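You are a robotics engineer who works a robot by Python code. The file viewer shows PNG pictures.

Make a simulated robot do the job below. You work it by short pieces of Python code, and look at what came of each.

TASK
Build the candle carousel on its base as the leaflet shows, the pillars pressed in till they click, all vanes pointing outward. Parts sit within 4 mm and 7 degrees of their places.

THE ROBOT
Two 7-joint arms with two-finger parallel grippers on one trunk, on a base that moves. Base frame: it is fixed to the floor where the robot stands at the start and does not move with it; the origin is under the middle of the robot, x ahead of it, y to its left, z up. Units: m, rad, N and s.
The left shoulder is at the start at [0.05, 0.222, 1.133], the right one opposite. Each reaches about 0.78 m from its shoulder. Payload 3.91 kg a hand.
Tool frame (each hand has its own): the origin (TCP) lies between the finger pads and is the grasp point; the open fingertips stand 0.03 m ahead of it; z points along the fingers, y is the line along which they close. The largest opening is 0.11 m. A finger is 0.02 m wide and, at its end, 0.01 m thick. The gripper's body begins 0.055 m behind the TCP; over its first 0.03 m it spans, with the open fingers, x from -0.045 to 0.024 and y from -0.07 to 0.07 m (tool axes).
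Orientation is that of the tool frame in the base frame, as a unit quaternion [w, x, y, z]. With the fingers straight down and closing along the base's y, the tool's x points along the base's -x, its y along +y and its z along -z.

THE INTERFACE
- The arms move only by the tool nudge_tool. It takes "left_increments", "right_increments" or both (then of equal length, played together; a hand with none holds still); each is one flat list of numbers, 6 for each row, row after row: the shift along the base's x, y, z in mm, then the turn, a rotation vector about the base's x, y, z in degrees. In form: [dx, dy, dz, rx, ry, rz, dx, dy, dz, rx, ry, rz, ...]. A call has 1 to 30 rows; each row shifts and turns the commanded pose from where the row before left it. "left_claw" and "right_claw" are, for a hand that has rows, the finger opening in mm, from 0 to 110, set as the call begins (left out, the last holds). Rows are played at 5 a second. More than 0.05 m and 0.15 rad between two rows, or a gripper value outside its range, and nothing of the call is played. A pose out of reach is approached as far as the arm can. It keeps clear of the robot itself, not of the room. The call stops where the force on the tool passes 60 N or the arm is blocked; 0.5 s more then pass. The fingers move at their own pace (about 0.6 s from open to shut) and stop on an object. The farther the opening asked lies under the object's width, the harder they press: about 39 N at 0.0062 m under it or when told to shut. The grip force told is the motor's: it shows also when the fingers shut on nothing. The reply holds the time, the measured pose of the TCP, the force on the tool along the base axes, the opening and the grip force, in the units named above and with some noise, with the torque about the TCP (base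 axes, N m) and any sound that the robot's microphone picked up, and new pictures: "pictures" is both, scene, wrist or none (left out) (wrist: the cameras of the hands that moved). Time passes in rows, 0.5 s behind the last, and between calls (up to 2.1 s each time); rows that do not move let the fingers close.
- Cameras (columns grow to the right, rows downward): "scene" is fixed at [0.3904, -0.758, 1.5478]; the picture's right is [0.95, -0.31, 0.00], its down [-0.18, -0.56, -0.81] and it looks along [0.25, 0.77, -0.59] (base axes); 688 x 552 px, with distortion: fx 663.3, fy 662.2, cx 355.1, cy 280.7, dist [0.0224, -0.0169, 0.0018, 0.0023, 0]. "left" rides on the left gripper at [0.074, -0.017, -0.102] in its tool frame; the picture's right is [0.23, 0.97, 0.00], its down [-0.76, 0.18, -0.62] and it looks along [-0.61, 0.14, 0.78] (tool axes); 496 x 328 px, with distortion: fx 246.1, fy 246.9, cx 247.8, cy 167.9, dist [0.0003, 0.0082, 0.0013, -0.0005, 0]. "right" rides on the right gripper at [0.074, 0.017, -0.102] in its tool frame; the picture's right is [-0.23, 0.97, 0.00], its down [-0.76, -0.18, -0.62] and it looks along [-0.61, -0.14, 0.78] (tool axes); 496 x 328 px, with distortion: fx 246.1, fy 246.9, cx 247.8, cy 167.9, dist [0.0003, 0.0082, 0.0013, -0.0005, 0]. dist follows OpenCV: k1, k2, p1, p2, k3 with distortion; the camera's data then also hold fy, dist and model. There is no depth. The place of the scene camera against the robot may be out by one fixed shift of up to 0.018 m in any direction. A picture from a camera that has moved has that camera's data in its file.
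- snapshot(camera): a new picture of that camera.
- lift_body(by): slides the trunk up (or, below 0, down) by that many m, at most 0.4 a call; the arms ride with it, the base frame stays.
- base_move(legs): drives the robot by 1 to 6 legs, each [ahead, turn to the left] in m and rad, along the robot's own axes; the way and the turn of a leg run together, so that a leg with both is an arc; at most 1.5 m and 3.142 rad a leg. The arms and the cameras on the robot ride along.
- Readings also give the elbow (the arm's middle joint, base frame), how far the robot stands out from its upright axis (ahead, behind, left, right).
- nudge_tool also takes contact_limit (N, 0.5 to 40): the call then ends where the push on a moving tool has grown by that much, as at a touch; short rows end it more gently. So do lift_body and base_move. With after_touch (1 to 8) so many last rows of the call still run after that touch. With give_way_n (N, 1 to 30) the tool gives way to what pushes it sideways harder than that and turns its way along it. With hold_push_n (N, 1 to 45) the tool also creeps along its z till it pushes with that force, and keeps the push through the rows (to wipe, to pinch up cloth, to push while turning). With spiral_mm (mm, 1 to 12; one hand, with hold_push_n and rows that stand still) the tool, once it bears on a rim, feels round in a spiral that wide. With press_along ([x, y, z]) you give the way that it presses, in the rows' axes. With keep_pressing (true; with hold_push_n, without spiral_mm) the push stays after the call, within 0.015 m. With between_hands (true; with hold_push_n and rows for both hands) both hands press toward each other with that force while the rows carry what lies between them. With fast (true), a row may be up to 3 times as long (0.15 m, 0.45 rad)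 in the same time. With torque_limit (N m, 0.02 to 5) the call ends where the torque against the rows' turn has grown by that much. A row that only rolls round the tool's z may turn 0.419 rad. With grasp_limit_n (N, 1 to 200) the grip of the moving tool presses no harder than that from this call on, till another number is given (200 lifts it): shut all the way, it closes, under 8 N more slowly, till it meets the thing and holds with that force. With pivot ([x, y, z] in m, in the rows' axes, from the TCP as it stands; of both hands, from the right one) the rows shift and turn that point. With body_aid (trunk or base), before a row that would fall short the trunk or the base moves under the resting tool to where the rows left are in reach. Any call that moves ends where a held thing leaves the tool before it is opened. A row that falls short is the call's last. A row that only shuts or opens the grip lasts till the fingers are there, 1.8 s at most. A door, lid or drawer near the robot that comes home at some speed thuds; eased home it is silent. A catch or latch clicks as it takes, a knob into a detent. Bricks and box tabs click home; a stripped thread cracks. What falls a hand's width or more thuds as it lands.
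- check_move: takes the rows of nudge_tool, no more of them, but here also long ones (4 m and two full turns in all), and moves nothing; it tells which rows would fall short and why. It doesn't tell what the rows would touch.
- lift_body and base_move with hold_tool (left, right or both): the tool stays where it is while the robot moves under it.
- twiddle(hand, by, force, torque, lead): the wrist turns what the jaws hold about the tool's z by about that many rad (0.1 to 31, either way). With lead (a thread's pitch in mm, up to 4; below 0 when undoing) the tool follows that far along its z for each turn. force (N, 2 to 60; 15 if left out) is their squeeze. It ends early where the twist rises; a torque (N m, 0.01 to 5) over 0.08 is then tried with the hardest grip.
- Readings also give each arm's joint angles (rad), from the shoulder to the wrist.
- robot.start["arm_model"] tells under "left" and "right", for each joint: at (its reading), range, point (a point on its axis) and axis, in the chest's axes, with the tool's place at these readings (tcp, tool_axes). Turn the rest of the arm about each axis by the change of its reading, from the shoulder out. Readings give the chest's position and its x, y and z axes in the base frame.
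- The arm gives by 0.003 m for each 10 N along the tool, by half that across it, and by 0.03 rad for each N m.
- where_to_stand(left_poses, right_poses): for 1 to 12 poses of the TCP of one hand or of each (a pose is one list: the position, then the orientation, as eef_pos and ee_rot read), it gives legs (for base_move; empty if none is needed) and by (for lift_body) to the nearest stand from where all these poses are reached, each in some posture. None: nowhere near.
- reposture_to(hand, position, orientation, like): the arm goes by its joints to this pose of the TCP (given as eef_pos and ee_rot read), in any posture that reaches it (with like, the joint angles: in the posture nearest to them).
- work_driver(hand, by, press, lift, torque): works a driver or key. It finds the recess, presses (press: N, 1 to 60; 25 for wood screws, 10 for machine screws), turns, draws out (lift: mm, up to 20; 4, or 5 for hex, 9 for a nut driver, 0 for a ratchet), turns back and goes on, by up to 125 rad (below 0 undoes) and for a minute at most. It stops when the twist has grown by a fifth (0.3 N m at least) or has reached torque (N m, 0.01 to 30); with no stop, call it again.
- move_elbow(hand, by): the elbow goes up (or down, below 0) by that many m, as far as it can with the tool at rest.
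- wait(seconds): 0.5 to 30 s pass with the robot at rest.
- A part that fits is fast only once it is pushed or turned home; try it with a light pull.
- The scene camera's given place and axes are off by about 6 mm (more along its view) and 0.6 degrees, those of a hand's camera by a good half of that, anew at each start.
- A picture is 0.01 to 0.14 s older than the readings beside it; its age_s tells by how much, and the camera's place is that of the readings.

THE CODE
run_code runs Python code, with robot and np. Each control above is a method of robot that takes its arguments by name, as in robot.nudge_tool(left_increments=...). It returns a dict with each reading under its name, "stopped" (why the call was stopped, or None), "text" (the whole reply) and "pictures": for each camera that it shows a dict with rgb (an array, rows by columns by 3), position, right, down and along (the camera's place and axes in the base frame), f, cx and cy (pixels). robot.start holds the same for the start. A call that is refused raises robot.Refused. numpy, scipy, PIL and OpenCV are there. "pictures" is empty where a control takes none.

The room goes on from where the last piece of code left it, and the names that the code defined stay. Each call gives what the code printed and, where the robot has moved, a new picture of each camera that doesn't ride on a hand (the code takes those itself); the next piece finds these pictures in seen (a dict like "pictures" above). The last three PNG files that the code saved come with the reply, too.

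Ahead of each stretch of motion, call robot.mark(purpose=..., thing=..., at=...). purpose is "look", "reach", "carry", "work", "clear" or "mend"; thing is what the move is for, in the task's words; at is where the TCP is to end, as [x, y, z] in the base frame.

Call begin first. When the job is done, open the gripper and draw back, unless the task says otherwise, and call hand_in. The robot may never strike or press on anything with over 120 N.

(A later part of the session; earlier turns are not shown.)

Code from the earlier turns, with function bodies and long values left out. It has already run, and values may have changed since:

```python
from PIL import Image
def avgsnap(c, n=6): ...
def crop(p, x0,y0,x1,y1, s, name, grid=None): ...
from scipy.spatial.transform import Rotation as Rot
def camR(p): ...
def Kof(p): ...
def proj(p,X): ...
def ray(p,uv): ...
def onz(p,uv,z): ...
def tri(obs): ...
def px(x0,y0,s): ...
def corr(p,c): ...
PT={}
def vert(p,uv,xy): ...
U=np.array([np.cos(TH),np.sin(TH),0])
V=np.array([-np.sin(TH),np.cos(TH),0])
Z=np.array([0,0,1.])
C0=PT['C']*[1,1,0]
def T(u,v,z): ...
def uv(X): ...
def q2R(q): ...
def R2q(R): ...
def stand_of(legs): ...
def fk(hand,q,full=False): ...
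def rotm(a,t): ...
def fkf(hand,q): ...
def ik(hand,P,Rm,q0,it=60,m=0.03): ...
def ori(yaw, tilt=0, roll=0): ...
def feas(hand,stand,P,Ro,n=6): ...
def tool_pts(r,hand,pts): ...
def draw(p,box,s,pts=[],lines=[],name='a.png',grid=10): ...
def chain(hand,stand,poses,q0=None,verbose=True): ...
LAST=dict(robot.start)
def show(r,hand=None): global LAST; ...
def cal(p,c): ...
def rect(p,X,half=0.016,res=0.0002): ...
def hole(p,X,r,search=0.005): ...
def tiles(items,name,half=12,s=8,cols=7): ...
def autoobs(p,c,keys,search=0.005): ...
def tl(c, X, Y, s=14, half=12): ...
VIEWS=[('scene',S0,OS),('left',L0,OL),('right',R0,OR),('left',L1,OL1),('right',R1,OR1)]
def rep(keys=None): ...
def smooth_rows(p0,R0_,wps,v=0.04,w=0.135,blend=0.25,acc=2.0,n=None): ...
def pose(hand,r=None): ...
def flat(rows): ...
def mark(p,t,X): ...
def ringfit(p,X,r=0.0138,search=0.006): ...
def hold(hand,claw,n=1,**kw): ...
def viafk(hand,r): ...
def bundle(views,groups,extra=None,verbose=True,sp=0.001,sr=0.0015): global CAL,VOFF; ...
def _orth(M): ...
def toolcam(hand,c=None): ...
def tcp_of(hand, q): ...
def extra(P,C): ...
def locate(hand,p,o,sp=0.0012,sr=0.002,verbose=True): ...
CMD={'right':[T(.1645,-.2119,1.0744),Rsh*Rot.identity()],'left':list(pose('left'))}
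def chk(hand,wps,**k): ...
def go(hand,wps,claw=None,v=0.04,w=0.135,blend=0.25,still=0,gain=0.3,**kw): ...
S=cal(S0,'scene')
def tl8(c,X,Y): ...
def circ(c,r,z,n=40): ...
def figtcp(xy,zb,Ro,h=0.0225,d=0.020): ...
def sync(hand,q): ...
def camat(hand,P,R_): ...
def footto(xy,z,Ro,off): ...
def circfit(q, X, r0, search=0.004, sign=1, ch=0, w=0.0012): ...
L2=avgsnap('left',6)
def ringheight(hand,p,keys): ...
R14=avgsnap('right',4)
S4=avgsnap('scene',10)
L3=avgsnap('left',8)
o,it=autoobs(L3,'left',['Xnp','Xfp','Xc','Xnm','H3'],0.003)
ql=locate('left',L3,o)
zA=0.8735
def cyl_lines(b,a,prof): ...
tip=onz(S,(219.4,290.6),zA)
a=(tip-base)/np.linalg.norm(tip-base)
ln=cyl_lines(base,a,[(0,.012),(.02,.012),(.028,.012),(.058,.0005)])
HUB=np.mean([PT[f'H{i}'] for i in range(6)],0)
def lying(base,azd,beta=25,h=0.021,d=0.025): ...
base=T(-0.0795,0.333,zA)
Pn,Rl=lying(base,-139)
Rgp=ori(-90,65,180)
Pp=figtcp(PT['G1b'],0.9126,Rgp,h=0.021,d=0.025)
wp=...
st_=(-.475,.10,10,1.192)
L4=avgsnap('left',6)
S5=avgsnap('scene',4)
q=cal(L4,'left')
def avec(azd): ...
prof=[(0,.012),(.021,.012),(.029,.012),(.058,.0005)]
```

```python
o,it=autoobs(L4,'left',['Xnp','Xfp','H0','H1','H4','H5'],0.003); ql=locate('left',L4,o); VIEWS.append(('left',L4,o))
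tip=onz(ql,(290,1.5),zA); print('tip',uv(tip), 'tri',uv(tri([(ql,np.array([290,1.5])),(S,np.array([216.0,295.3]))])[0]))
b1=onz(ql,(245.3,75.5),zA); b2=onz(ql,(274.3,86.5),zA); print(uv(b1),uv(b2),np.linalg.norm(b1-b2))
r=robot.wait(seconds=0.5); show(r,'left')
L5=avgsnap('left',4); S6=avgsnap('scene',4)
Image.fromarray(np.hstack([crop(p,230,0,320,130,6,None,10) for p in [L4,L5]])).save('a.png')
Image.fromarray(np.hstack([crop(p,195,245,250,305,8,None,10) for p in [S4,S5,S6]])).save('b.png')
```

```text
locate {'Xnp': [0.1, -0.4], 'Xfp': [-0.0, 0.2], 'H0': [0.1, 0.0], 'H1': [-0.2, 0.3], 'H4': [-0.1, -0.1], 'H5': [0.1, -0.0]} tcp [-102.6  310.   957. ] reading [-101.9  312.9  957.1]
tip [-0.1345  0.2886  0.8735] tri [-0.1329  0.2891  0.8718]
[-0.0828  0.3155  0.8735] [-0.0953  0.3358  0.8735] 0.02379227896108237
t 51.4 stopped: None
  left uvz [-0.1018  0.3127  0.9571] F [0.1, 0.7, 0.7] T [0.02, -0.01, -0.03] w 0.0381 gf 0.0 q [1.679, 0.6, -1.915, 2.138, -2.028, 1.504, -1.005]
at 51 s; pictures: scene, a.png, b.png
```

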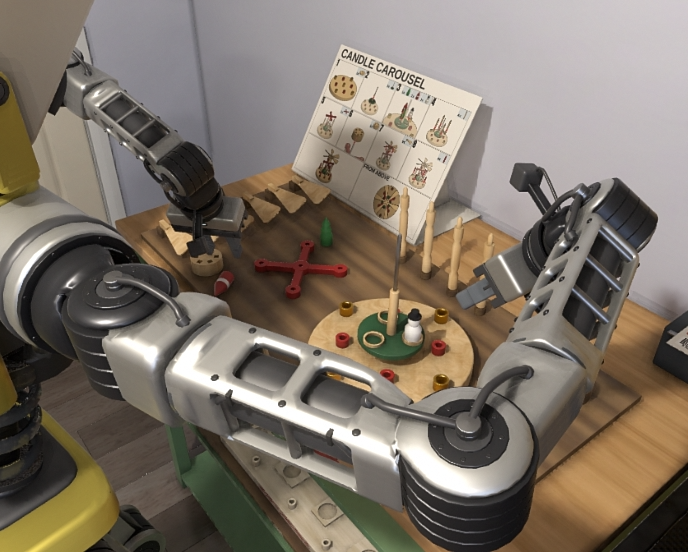

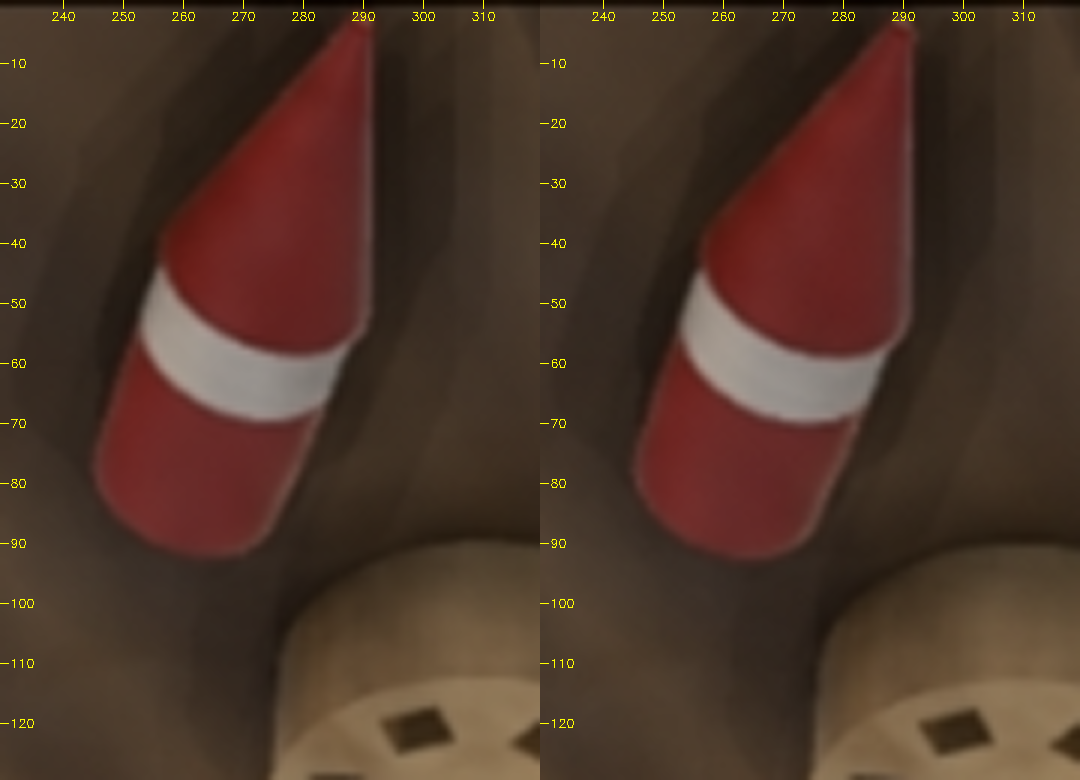

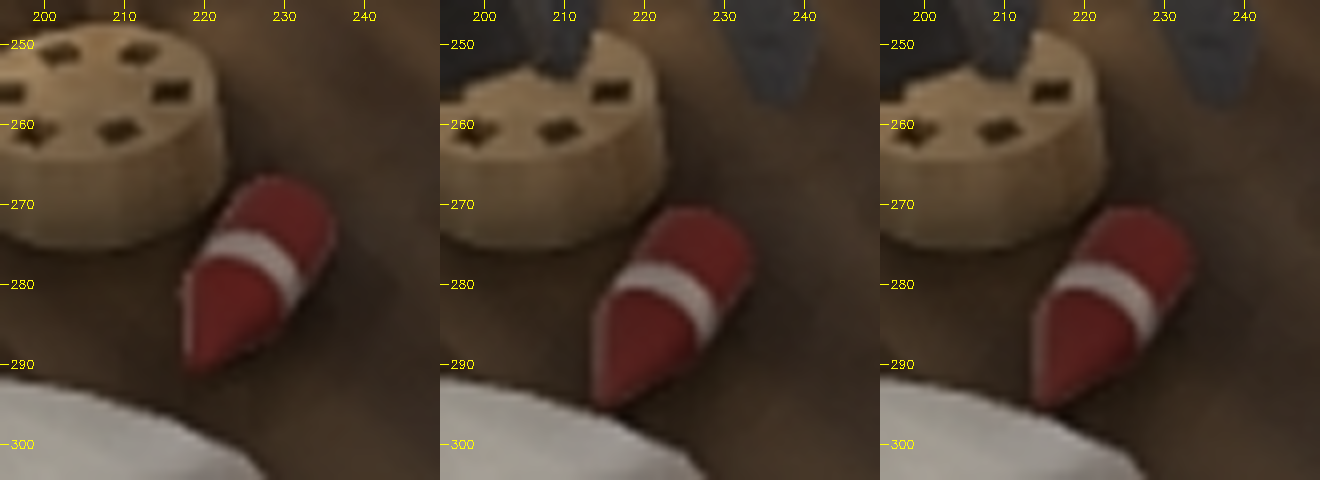

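```python
zA=0.873
tip=onz(ql,(290,2.0),zA); base=onz(ql,(259.7,80.3),zA); a=tip-base; azd=np.degrees(np.arctan2(a@V,a@U)); print(uv(base),uv(tip),np.linalg.norm(a),azd)
prof=[(0,.012),(.021,.012),(.029,.012),(.030,.0125),(.058,.0005)]
draw(ql,(220,0,330,120),8,[],cyl_lines(base,avec(azd),prof),name='b.png',grid=20)
sync('left',ql)
Pn,Rl=lying(base,azd,h=0.019)
r=go('left',[(Pn+Z*0.035,Rl),(Pn+Z*0.006,Rl)],claw=36,v=0.02)
r=go('left',[(Pn,Rl)],v=0.004,contact_limit=5)
L6=avgsnap('left',4); q=camat('left',*CMD['left'])
draw(q,(160,0,360,200),5,[],cyl_lines(base,avec(azd),prof),name='a.png',grid=20)
```

```text
[-0.089   0.3252  0.873 ] [-0.1342  0.289   0.873 ] 0.05795065031778238 -141.3471658554134
t 52.7 stopped: None
  left uvz [-0.1109  0.3079  0.8984] F [0.3, 0.1, -1.0] T [0.01, -0.07, -0.02] w 0.0362 gf 0.1 q [1.557, 0.574, -2.004, 2.114, -2.199, 1.438, -0.958]
  >> ["left joints allow a turn about the tool's z of: [2.269, -4.712]"]
  off mm [ 1.1  1.1 -3.3] deg [-0.13 -0.07  0.05]
t 53.5 stopped: None
  left uvz [-0.1096  0.3078  0.894 ] F [0.2, 0.3, 1.5] T [0.0, 0.02, 0.01] w 0.0362 gf 0.0 q [1.548, 0.571, -2.009, 2.107, -2.21, 1.433, -0.956]
  >> ["left joints allow a turn about the tool's z of: [2.269, -4.712]"]
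  off mm [ 2.5  1.1 -1.7] deg [-0.13 -0.07  0.05]
at 54 s; pictures: scene, b.png, a.png
```

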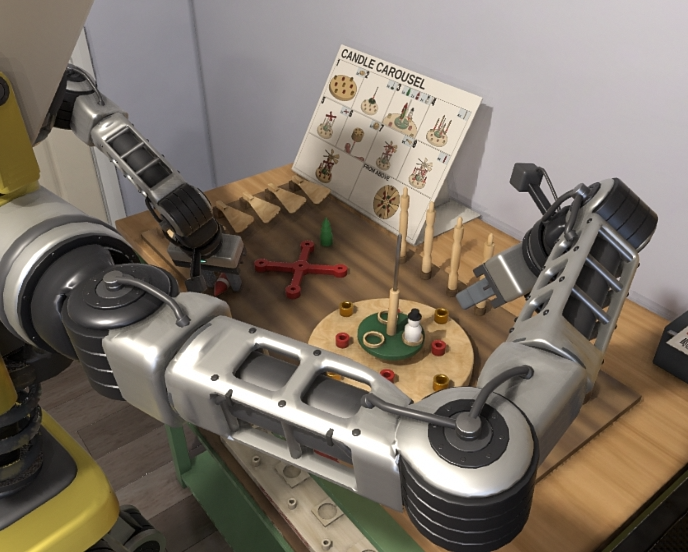

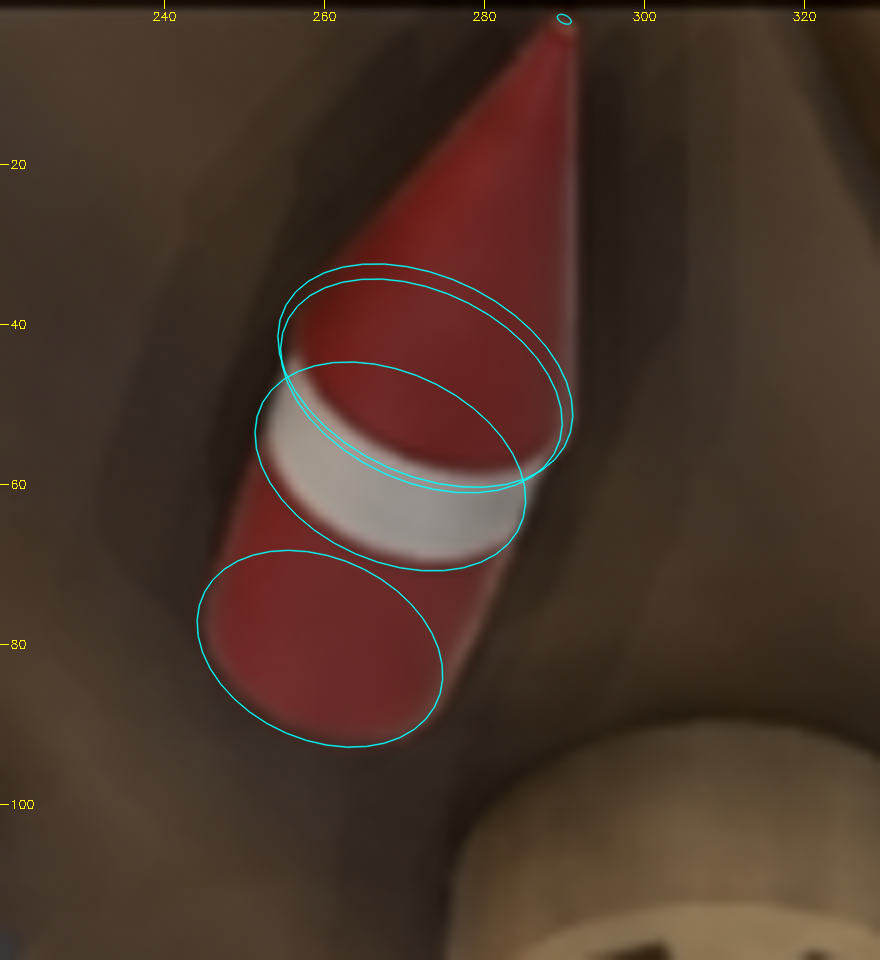

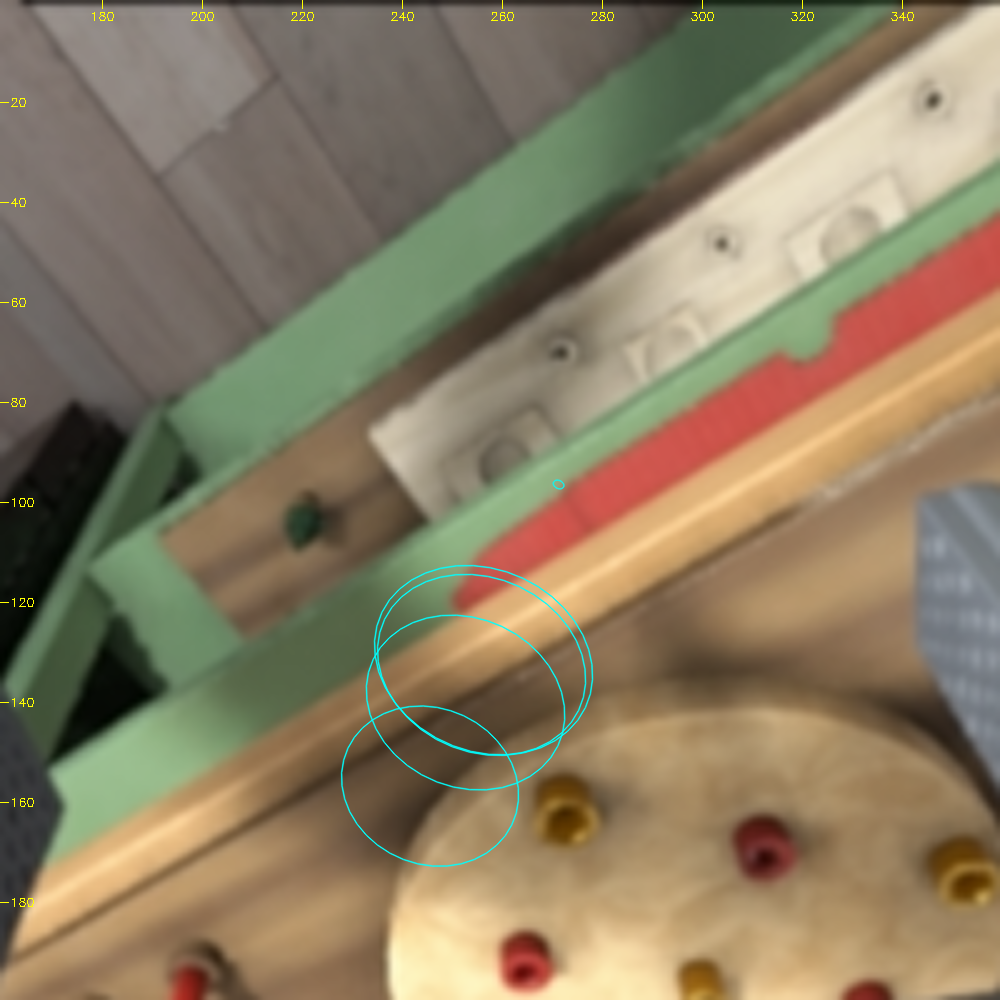

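```python
def camat(hand,P,R_,p=None):
    t=toolcam(hand); q=dict(t); q['position']=P+R_.apply(t['position']); q['right'],q['down'],q['along']=(R_.as_matrix()@camR(t)).T
    if p is not None: q['rgb']=p['rgb']
    return q
prof=[(0,.0114),(.021,.0114),(.029,.0114),(.030,.012),(.058,.0005)]
o,it=autoobs(L6,'left',['Xnp','H0','H4','H5','Xfp','Xc'],0.003); tiles(it,'b.png')
draw(cal(L6,'left'),(130,20,400,220),5,[],cyl_lines(base,avec(azd),prof),name='a.png',grid=20)
```

```text
at 54 s; pictures: b.png, a.png
```

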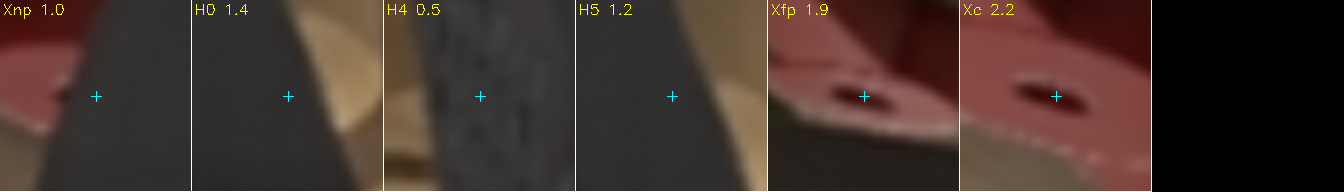

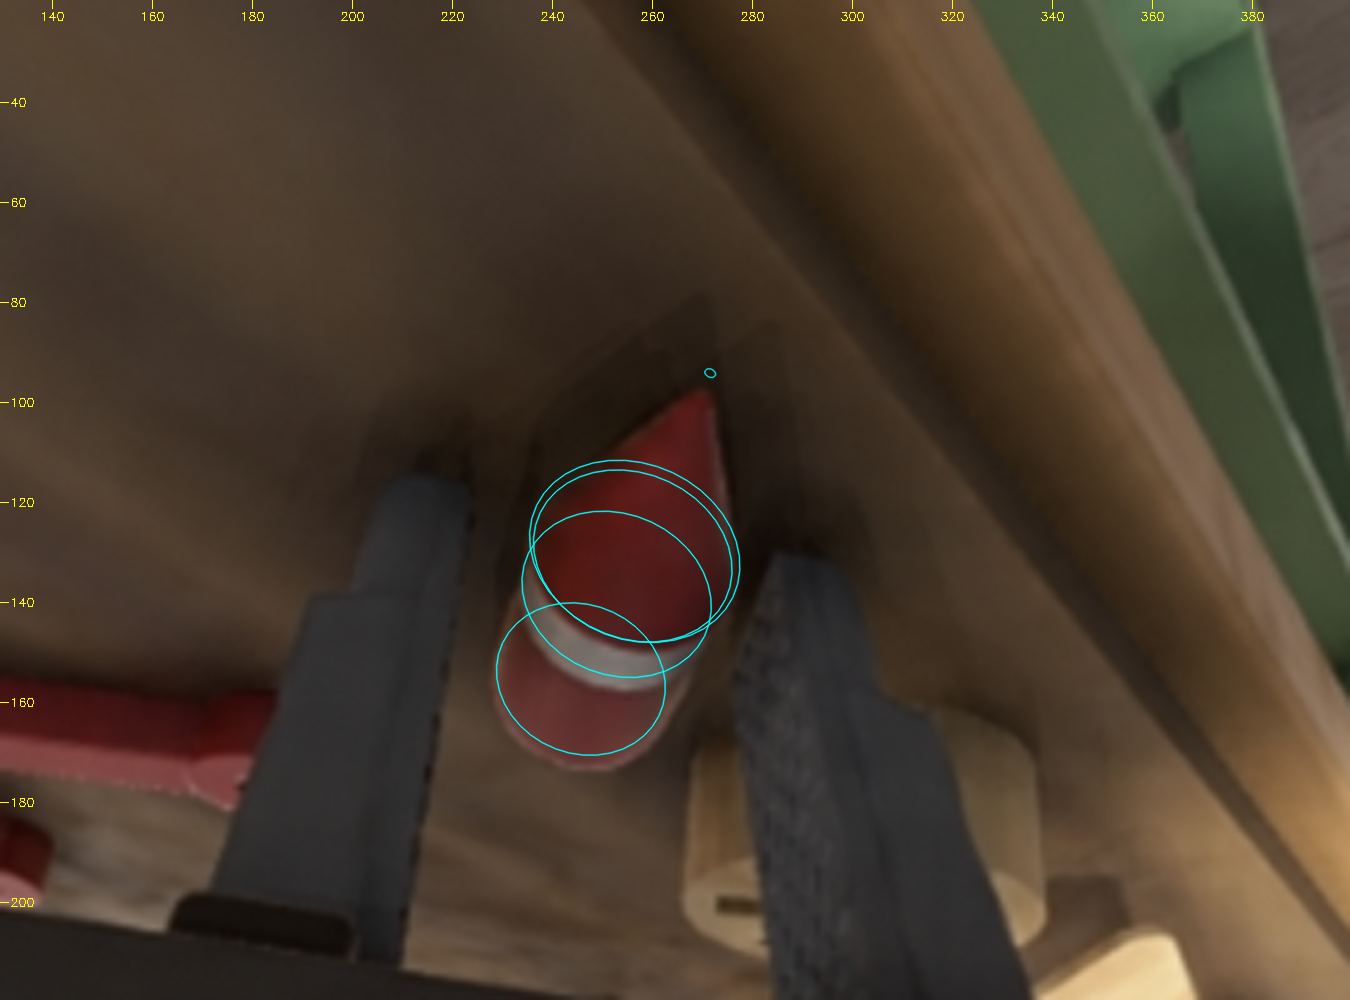

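```python
r=hold('left',19,2)
L7=avgsnap('left',6)
crop(L7,200,70,320,200,8,'a.png',10)
print(uv(tcp_of('left',cal(L7,'left'))[0]),uv(CMD['left'][0]))
```

```text
t 54.3 stopped: None
  left uvz [-0.1096  0.3078  0.8939] F [0.8, -0.2, -0.4] T [-0.02, -0.01, 0.03] w 0.0225 gf 18.9 q [1.546, 0.571, -2.009, 2.107, -2.21, 1.433, -0.956]
  >> ["left joints allow a turn about the tool's z of: [2.269, -4.712]"]
[-0.1107  0.3077  0.8955] [-0.1113  0.3071  0.8952]
at 54 s; pictures: scene, a.png
```

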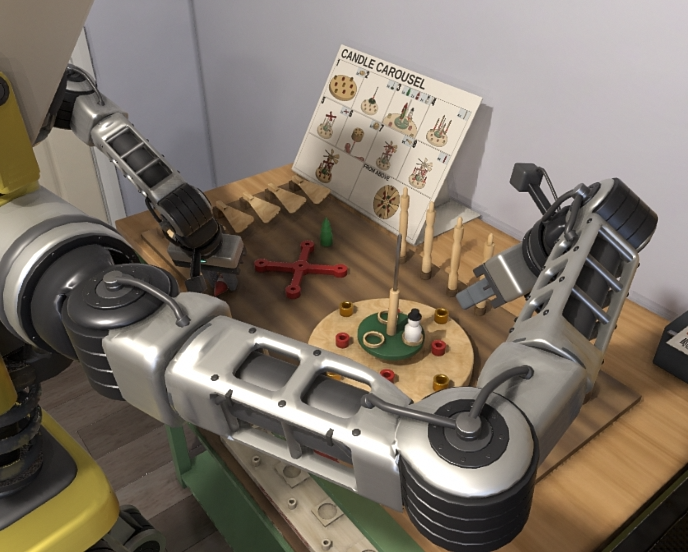

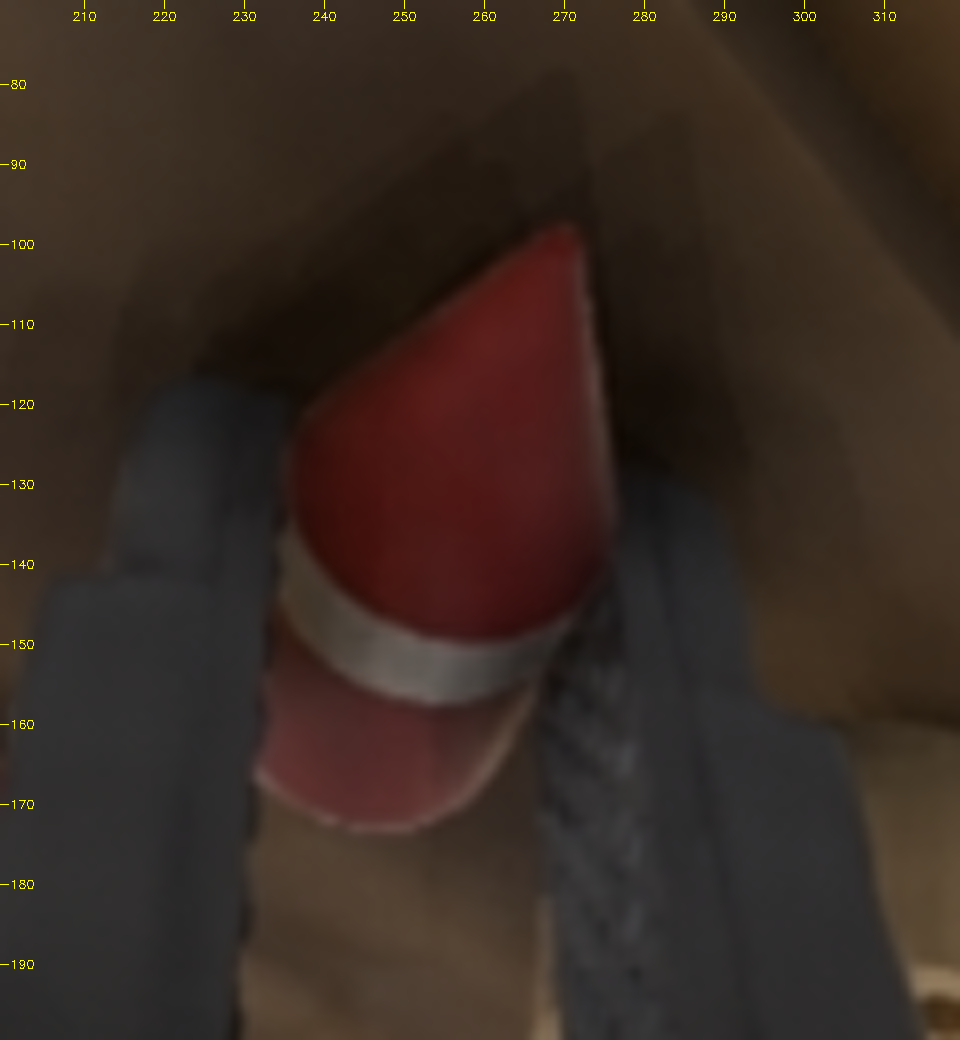

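```python
Pg=T(-0.1104,0.3075,0.8946); Rg=CMD['left'][1]; CMD['left'][0]=Pg
qg=camat('left',Pg,Rg,L7)
tipw=onz(qg,(270.2,97.8),0.8732); tipT=Rg.inv().apply(tipw-Pg); axT=np.array([np.sin(np.radians(65)),0,-np.cos(np.radians(65))])
OFFg=tipT*[1,0,1]-axT*0.0575; print(tipT,OFFg)
draw(qg,(200,70,320,200),8,[],cyl_lines(Pg+Rg.apply(OFFg),Rg.apply(axT),prof),name='b.png')
Pt=footto(PT['G1b'],0.9126,Rgp,OFFg)
mark('carry','gnome figure',Pt)
wp=[(Pg+Z*0.085,Rg),(Pt+Z*0.06+V*0.06,Rgp),(Pt+Z*0.03,Rgp),(Pt+Z*0.011,Rgp)]
if chk('left',wp):
    r=go('left',wp,w=0.12,still=2)
    L8=avgsnap('left',6); S7=avgsnap('scene',6); R16=avgsnap('right',6)
    draw(cal(L8,'left'),(100,0,420,240),4,[PT[k] for k in ['R1','R2','R3','R4','G2b']],[circ(PT['G1b'],0.014,0.918)],name='a.png',grid=20)
    crop(S7,340,270,440,370,9,'c.png',10)
```

```text
[ 0.0353 -0.0001  0.0072] [-0.0168 -0.      0.0315]
20 rows: every row is in reach
t 59.1 stopped: None
  left uvz [0.0184 0.0493 0.9529] F [0.0, 0.6, 0.6] T [0.01, 0.01, 0.0] w 0.0225 gf 19.4 q [1.093, 0.138, -1.309, 1.091, -1.028, 0.901, -1.276]
  >> ["left joints allow a turn about the tool's z of: [1.745, -5.061]"]
  off mm [-0.8  1.4  0.8] deg [ 0.39  0.1  -0.35]
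at 59 s; pictures: scene, b.png, a.png, c.png
```

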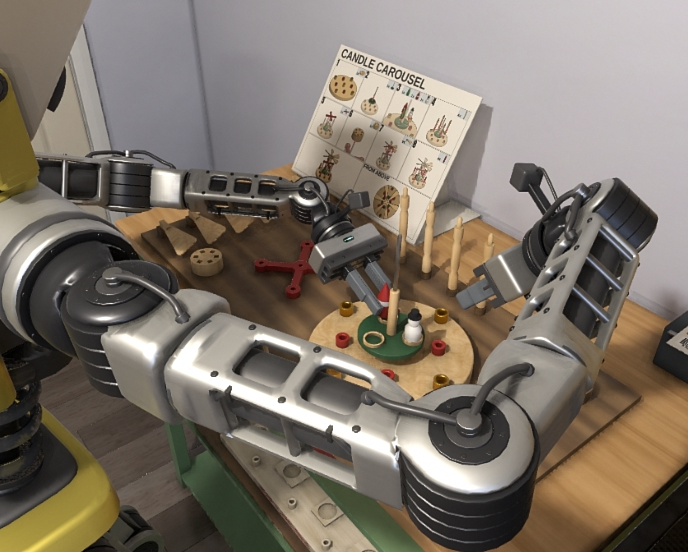

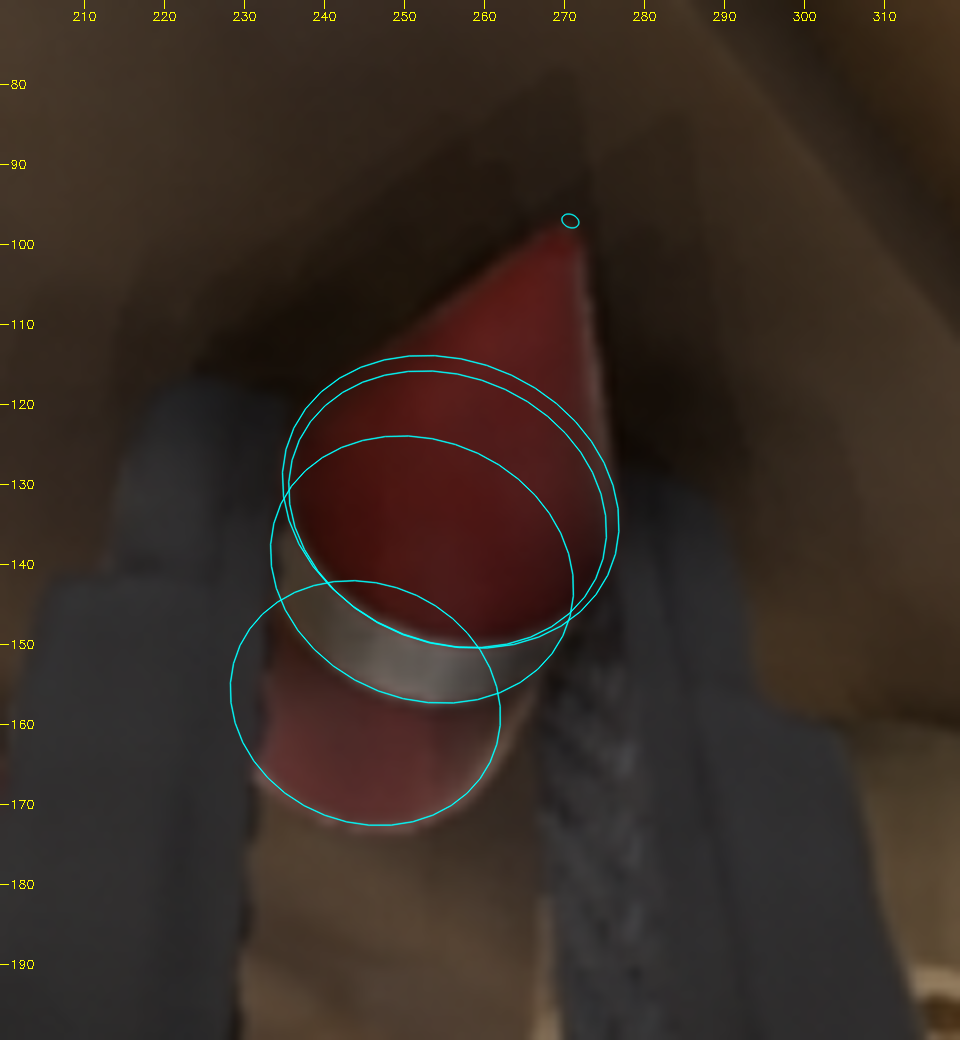

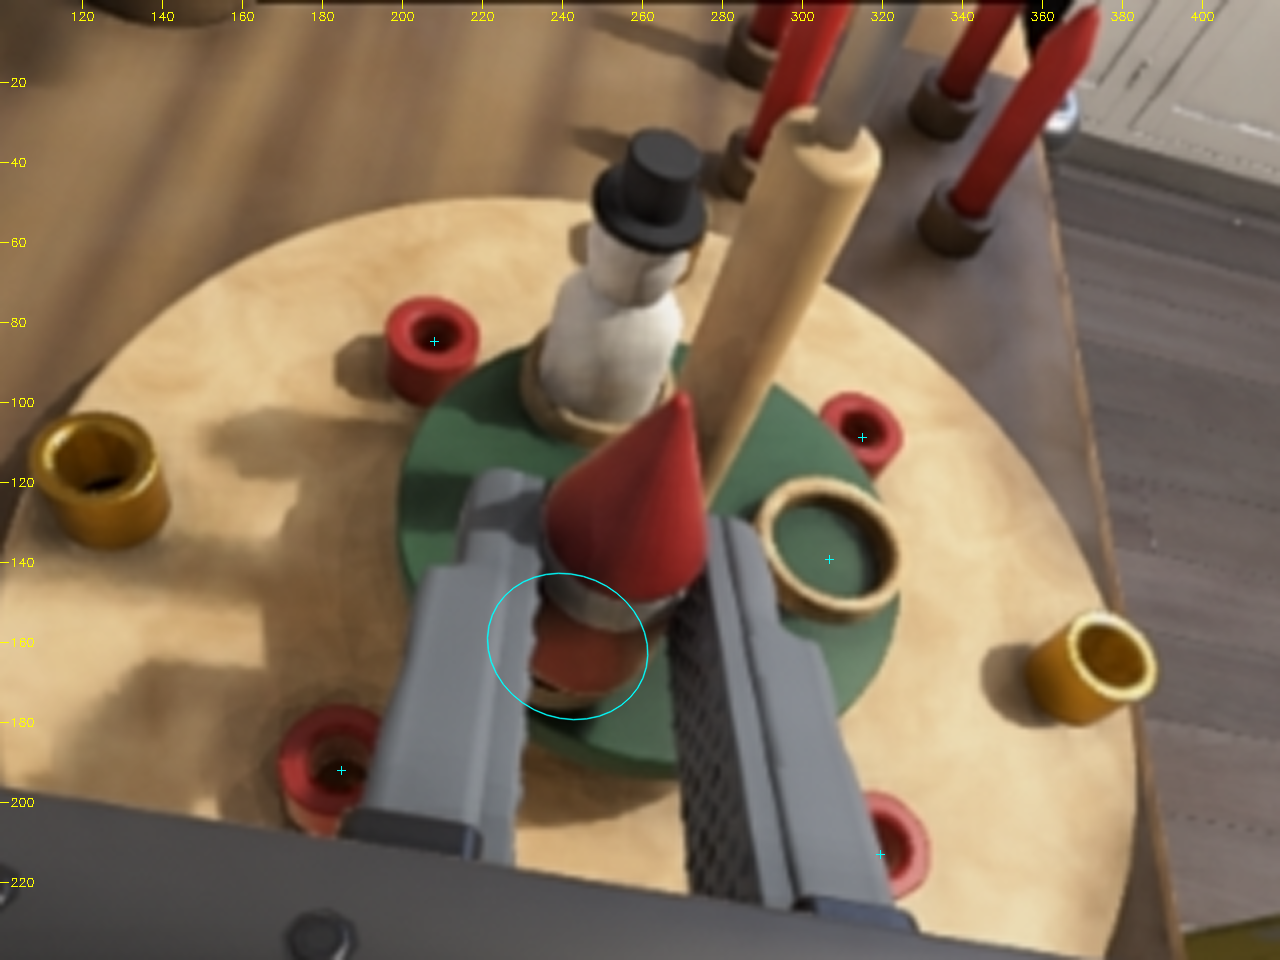

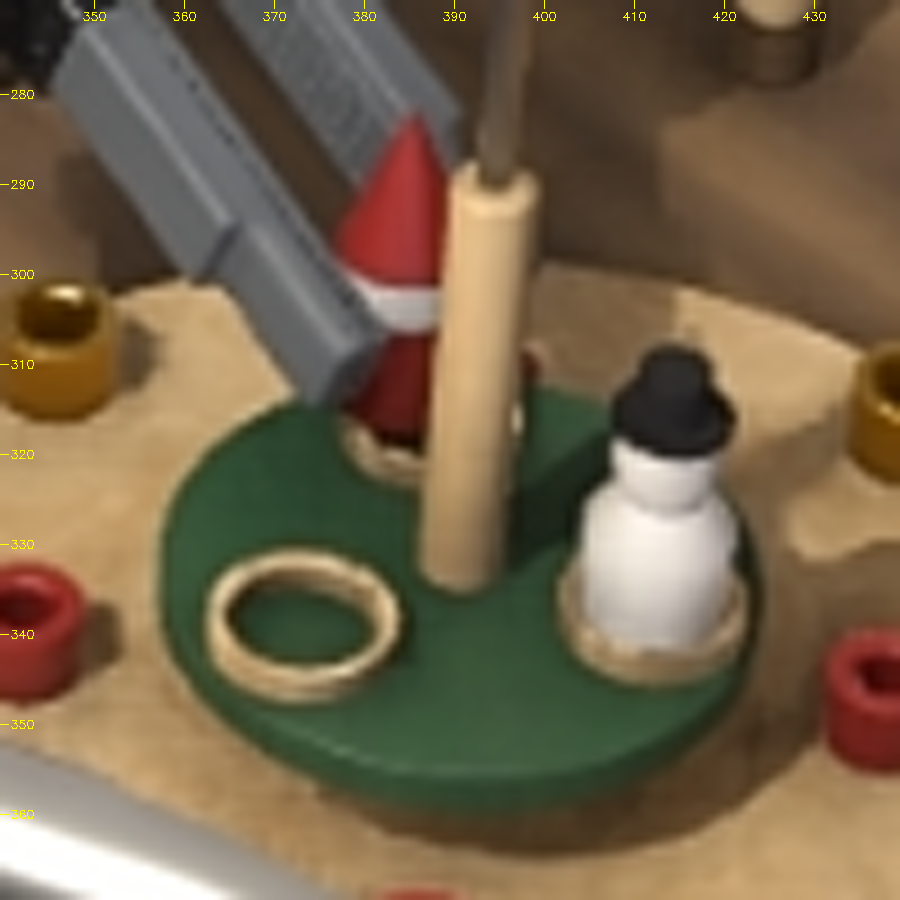

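```python
o8,it=autoobs(L8,'left',['R3','R4'],0.003)
o14,it2=autoobs(R14,'right',['R2','R3','R4'],0.003)
q14=locate('right',R14,o14)
oS,it3=autoobs(S4,'scene',['R2','R3'],0.002)
S4c=cal(S4,'scene')
def ringpix(q,X): return ringfit(q,X,0.014,0.004)[0]
g2obs=[(q14,ringpix(q14,PT['G2b'])),(S4c,px(340,270,9)(303,617)),(cal(L2,'left'),None)][:2]
print('G2',uv(tri(g2obs)[0]),tri(g2obs)[1])
print('G1 from R14',[uv(onz(q14,ringpix(q14,PT['G1b']*[1,1,0]+Z*z),z)) for z in (0.918,0.9195)])
print('G2 from R14',[uv(onz(q14,ringpix(q14,PT['G2b']*[1,1,0]+Z*z),z)) for z in (0.918,0.9195)])
tiles(it+it2,'b.png')
crop(R16,200,0,310,90,10,'a.png',10)
draw(S4c,(350,290,430,360),12,[],[circ(PT['G1b'],0.014,0.919),circ(PT['G2b'],0.014,0.919),circ(PT['G3b'],0.014,0.917)],name='c.png')
```

```text
locate {'R2': [0.1, -0.0], 'R3': [0.2, 0.2], 'R4': [-0.3, -0.1]} tcp [  -1.5 -171.4 1099.6] reading [  -0.5 -171.7 1100.8]
G2 [-0.0294 -0.0027  0.9198] [array([0., 0.]), array([-0., -0.])]
G1 from R14 [array([0.0206, 0.0257, 0.918 ]), array([0.0206, 0.0249, 0.9195])]
G2 from R14 [array([-0.0296, -0.0017,  0.918 ]), array([-0.0296, -0.0025,  0.9195])]
at 59 s; pictures: b.png, a.png, c.png
```

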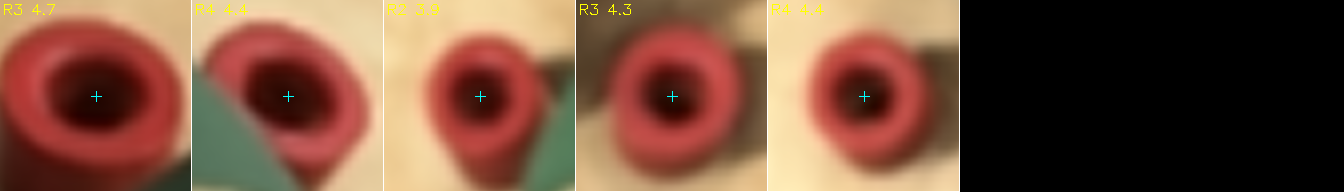

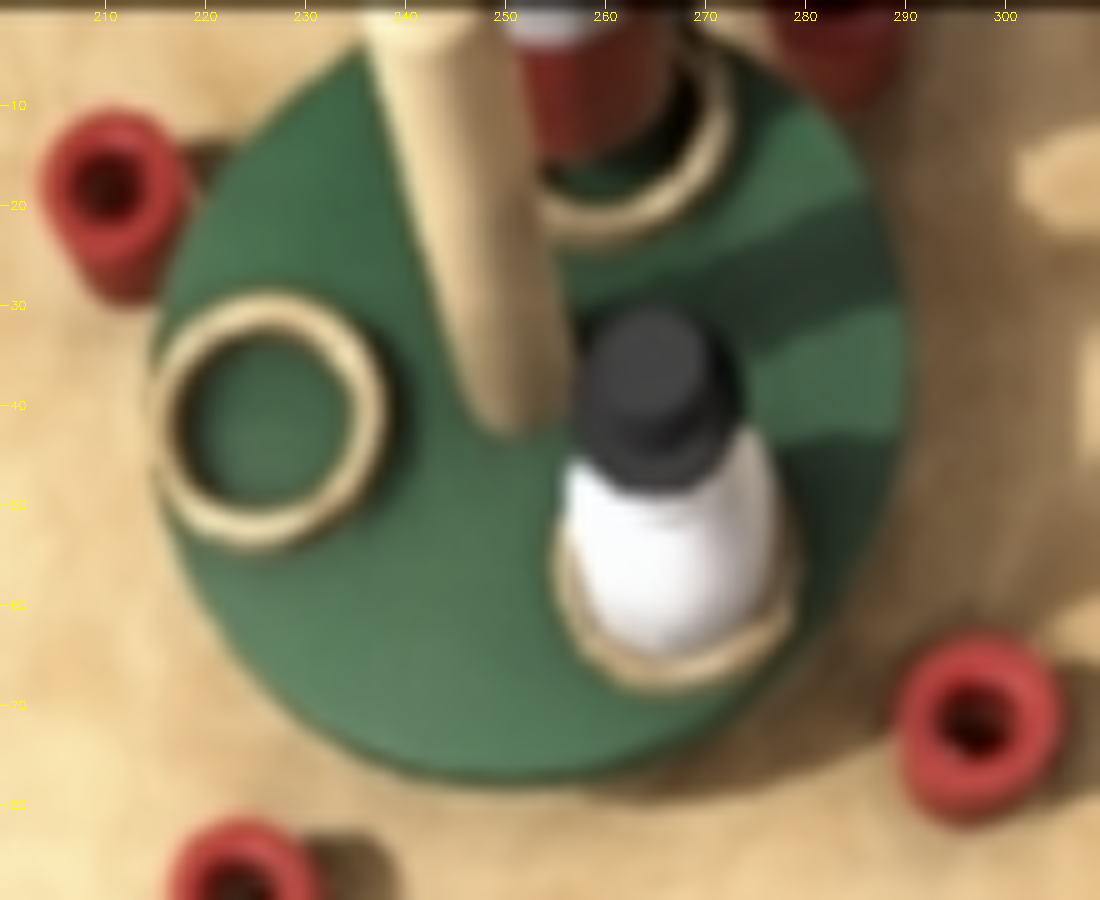

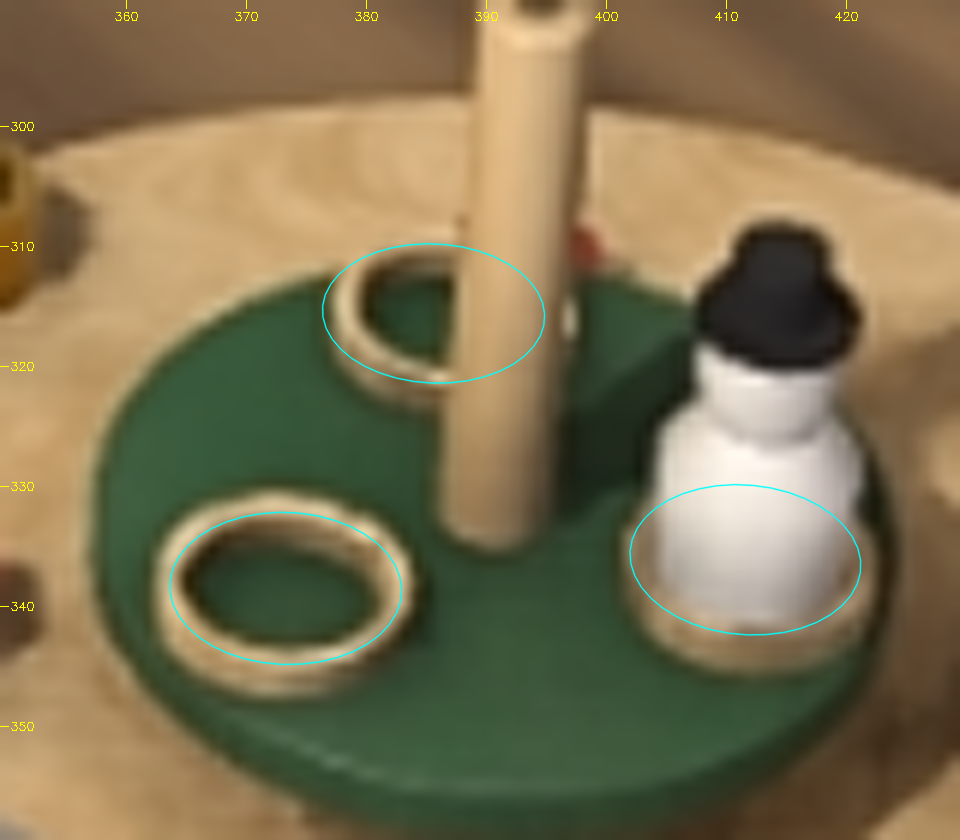

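```python
PT['G1b']=T(.0207,.0250,.9198); PT['G2b']=T(-.0294,-.0027,.9198)
o8['G2b']=proj(cal(L8,'left'),circfit(cal(L8,'left'),PT['G2b']-0.002*V,0.014)[0])
q8=locate('left',L8,o8); P,R_=tcp_of('left',q8)
tipw,e=tri([(q8,np.array([270.2,97.6])),(S,px(340,270,9)(415,112))]); print('tip tri',uv(tipw),e,'model',uv(P+R_.apply(tipT)),'foot',uv(P+R_.apply(OFFg)),'axis',uv(C0+R_.apply(axT)))
ft=P+R_.apply(OFFg); ax=R_.apply(axT)
def ring3(c,r,ax): 
    s=np.cross(ax,U); s/=np.linalg.norm(s); t=np.cross(s,ax); A=np.linspace(0,2*np.pi,48); return c+r*(np.cos(A)[:,None]*s+np.sin(A)[:,None]*t)
ln=[ring3(ft,0.0115,ax),circ(PT['G1b'],0.0125,0.9198),circ(PT['G1b'],0.0155,0.9198)]
draw(q8,(205,130,285,200),12,[],ln,name='a.png')
q16=dict(q14); q16['rgb']=R16['rgb']; draw(q16,(235,0,285,35),18,[],ln,name='b.png')
draw(cal(S7,'scene'),(365,275,405,330),14,[ft+ax*0.0575],ln,name='c.png')
```

```text
locate {'R3': [-0.2, -0.2], 'R4': [-0.2, 0.2], 'G2b': [0.3, 0.0]} tcp [ 17.9  50.4 953.9] reading [ 18.4  49.3 952.9]
tip tri [0.0177 0.0277 0.9818] [array([-0.1, -0.1]), array([-0.,  0.])] model [0.0179 0.0288 0.9827] foot [0.0178 0.0293 0.9252] axis [-0.0008 -0.0083  1.    ]
at 59 s; pictures: a.png, b.png, c.png
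```

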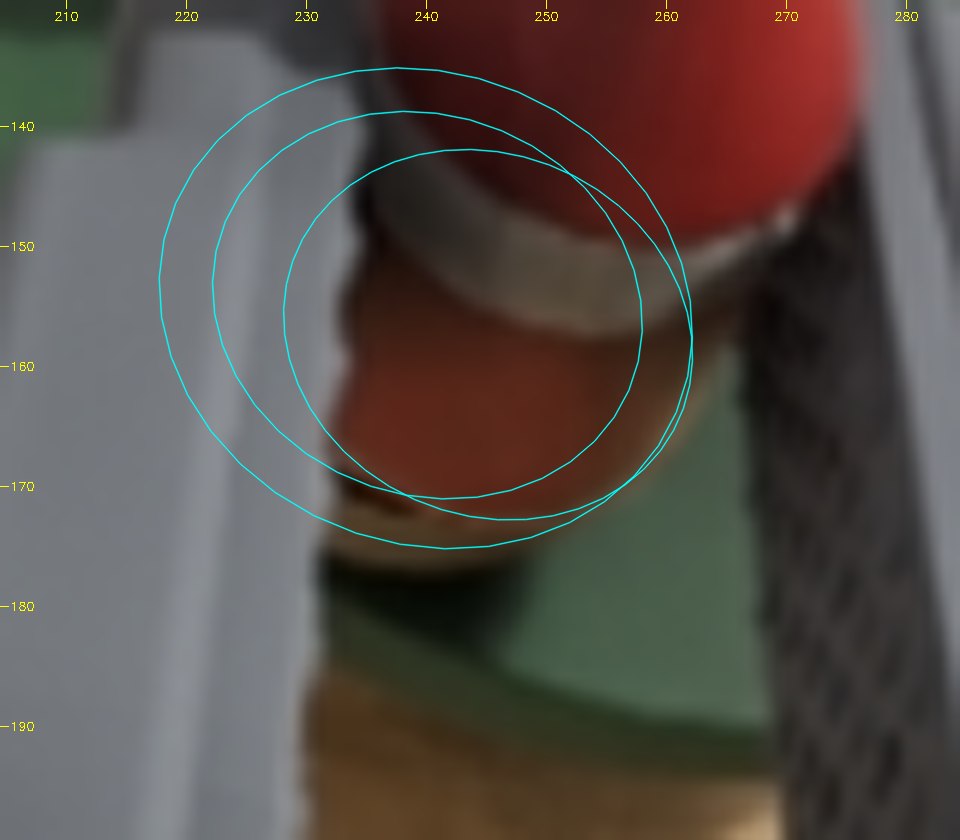

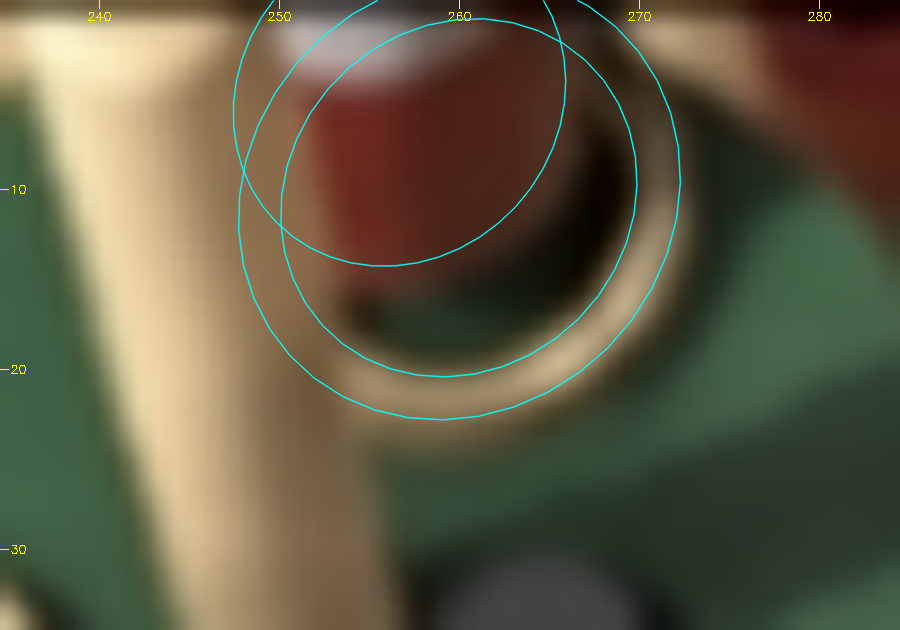

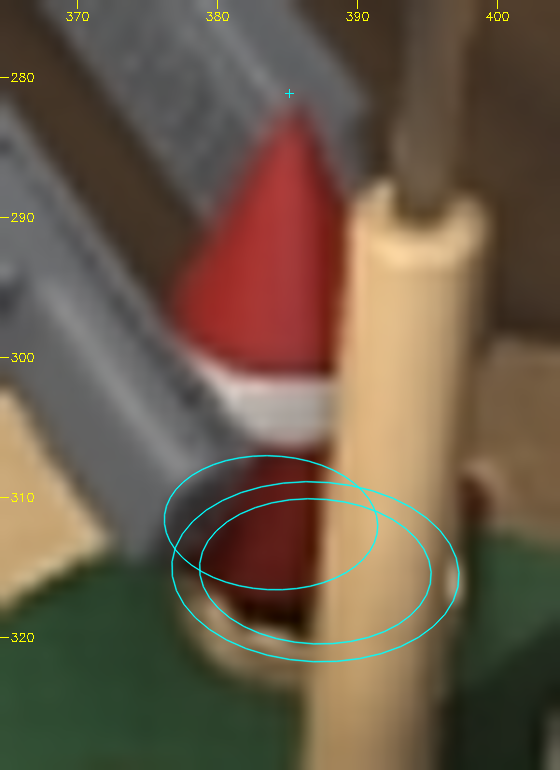

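```python
P0=sync('left',q8); d=0.0029*U-0.0032*V
r=go('left',[(P0+d-Z*0.001,None),(P0+d-Z*0.0115,None)],v=0.0025,contact_limit=4.5)
L9=avgsnap('left',4); R17=avgsnap('right',4); S8=avgsnap('scene',4)
crop(L9,190,70,340,210,6,'a.png',10); crop(R17,200,0,310,90,8,'b.png',10); crop(S8,340,270,440,370,7,'c.png',10)
```

```text
t 61.0 stopped: stopped in row 7 (left hand): the force on the tool changed by as much as was asked; the commanded pose now lies on the row's line, as far along as the tool got
  left uvz [0.021  0.0451 0.9485] F [-0.8, -0.5, -1.8] T [0.0, -0.01, -0.02] w 0.0225 gf 19.3 q [1.084, 0.115, -1.302, 1.052, -1.025, 0.906, -1.302]
  >> ["left joints allow a turn about the tool's z of: [1.745, -5.061]", "stopped in row 7 (left hand): the force on the tool changed by as much as was asked; the commanded pose now lies on the row's line, as far along as the tool got"]
  off mm [ 0.1 -2.1  6.1] deg [-0.1  -0.15 -0.01]
at 61 s; pictures: scene, a.png, b.png, c.png
```

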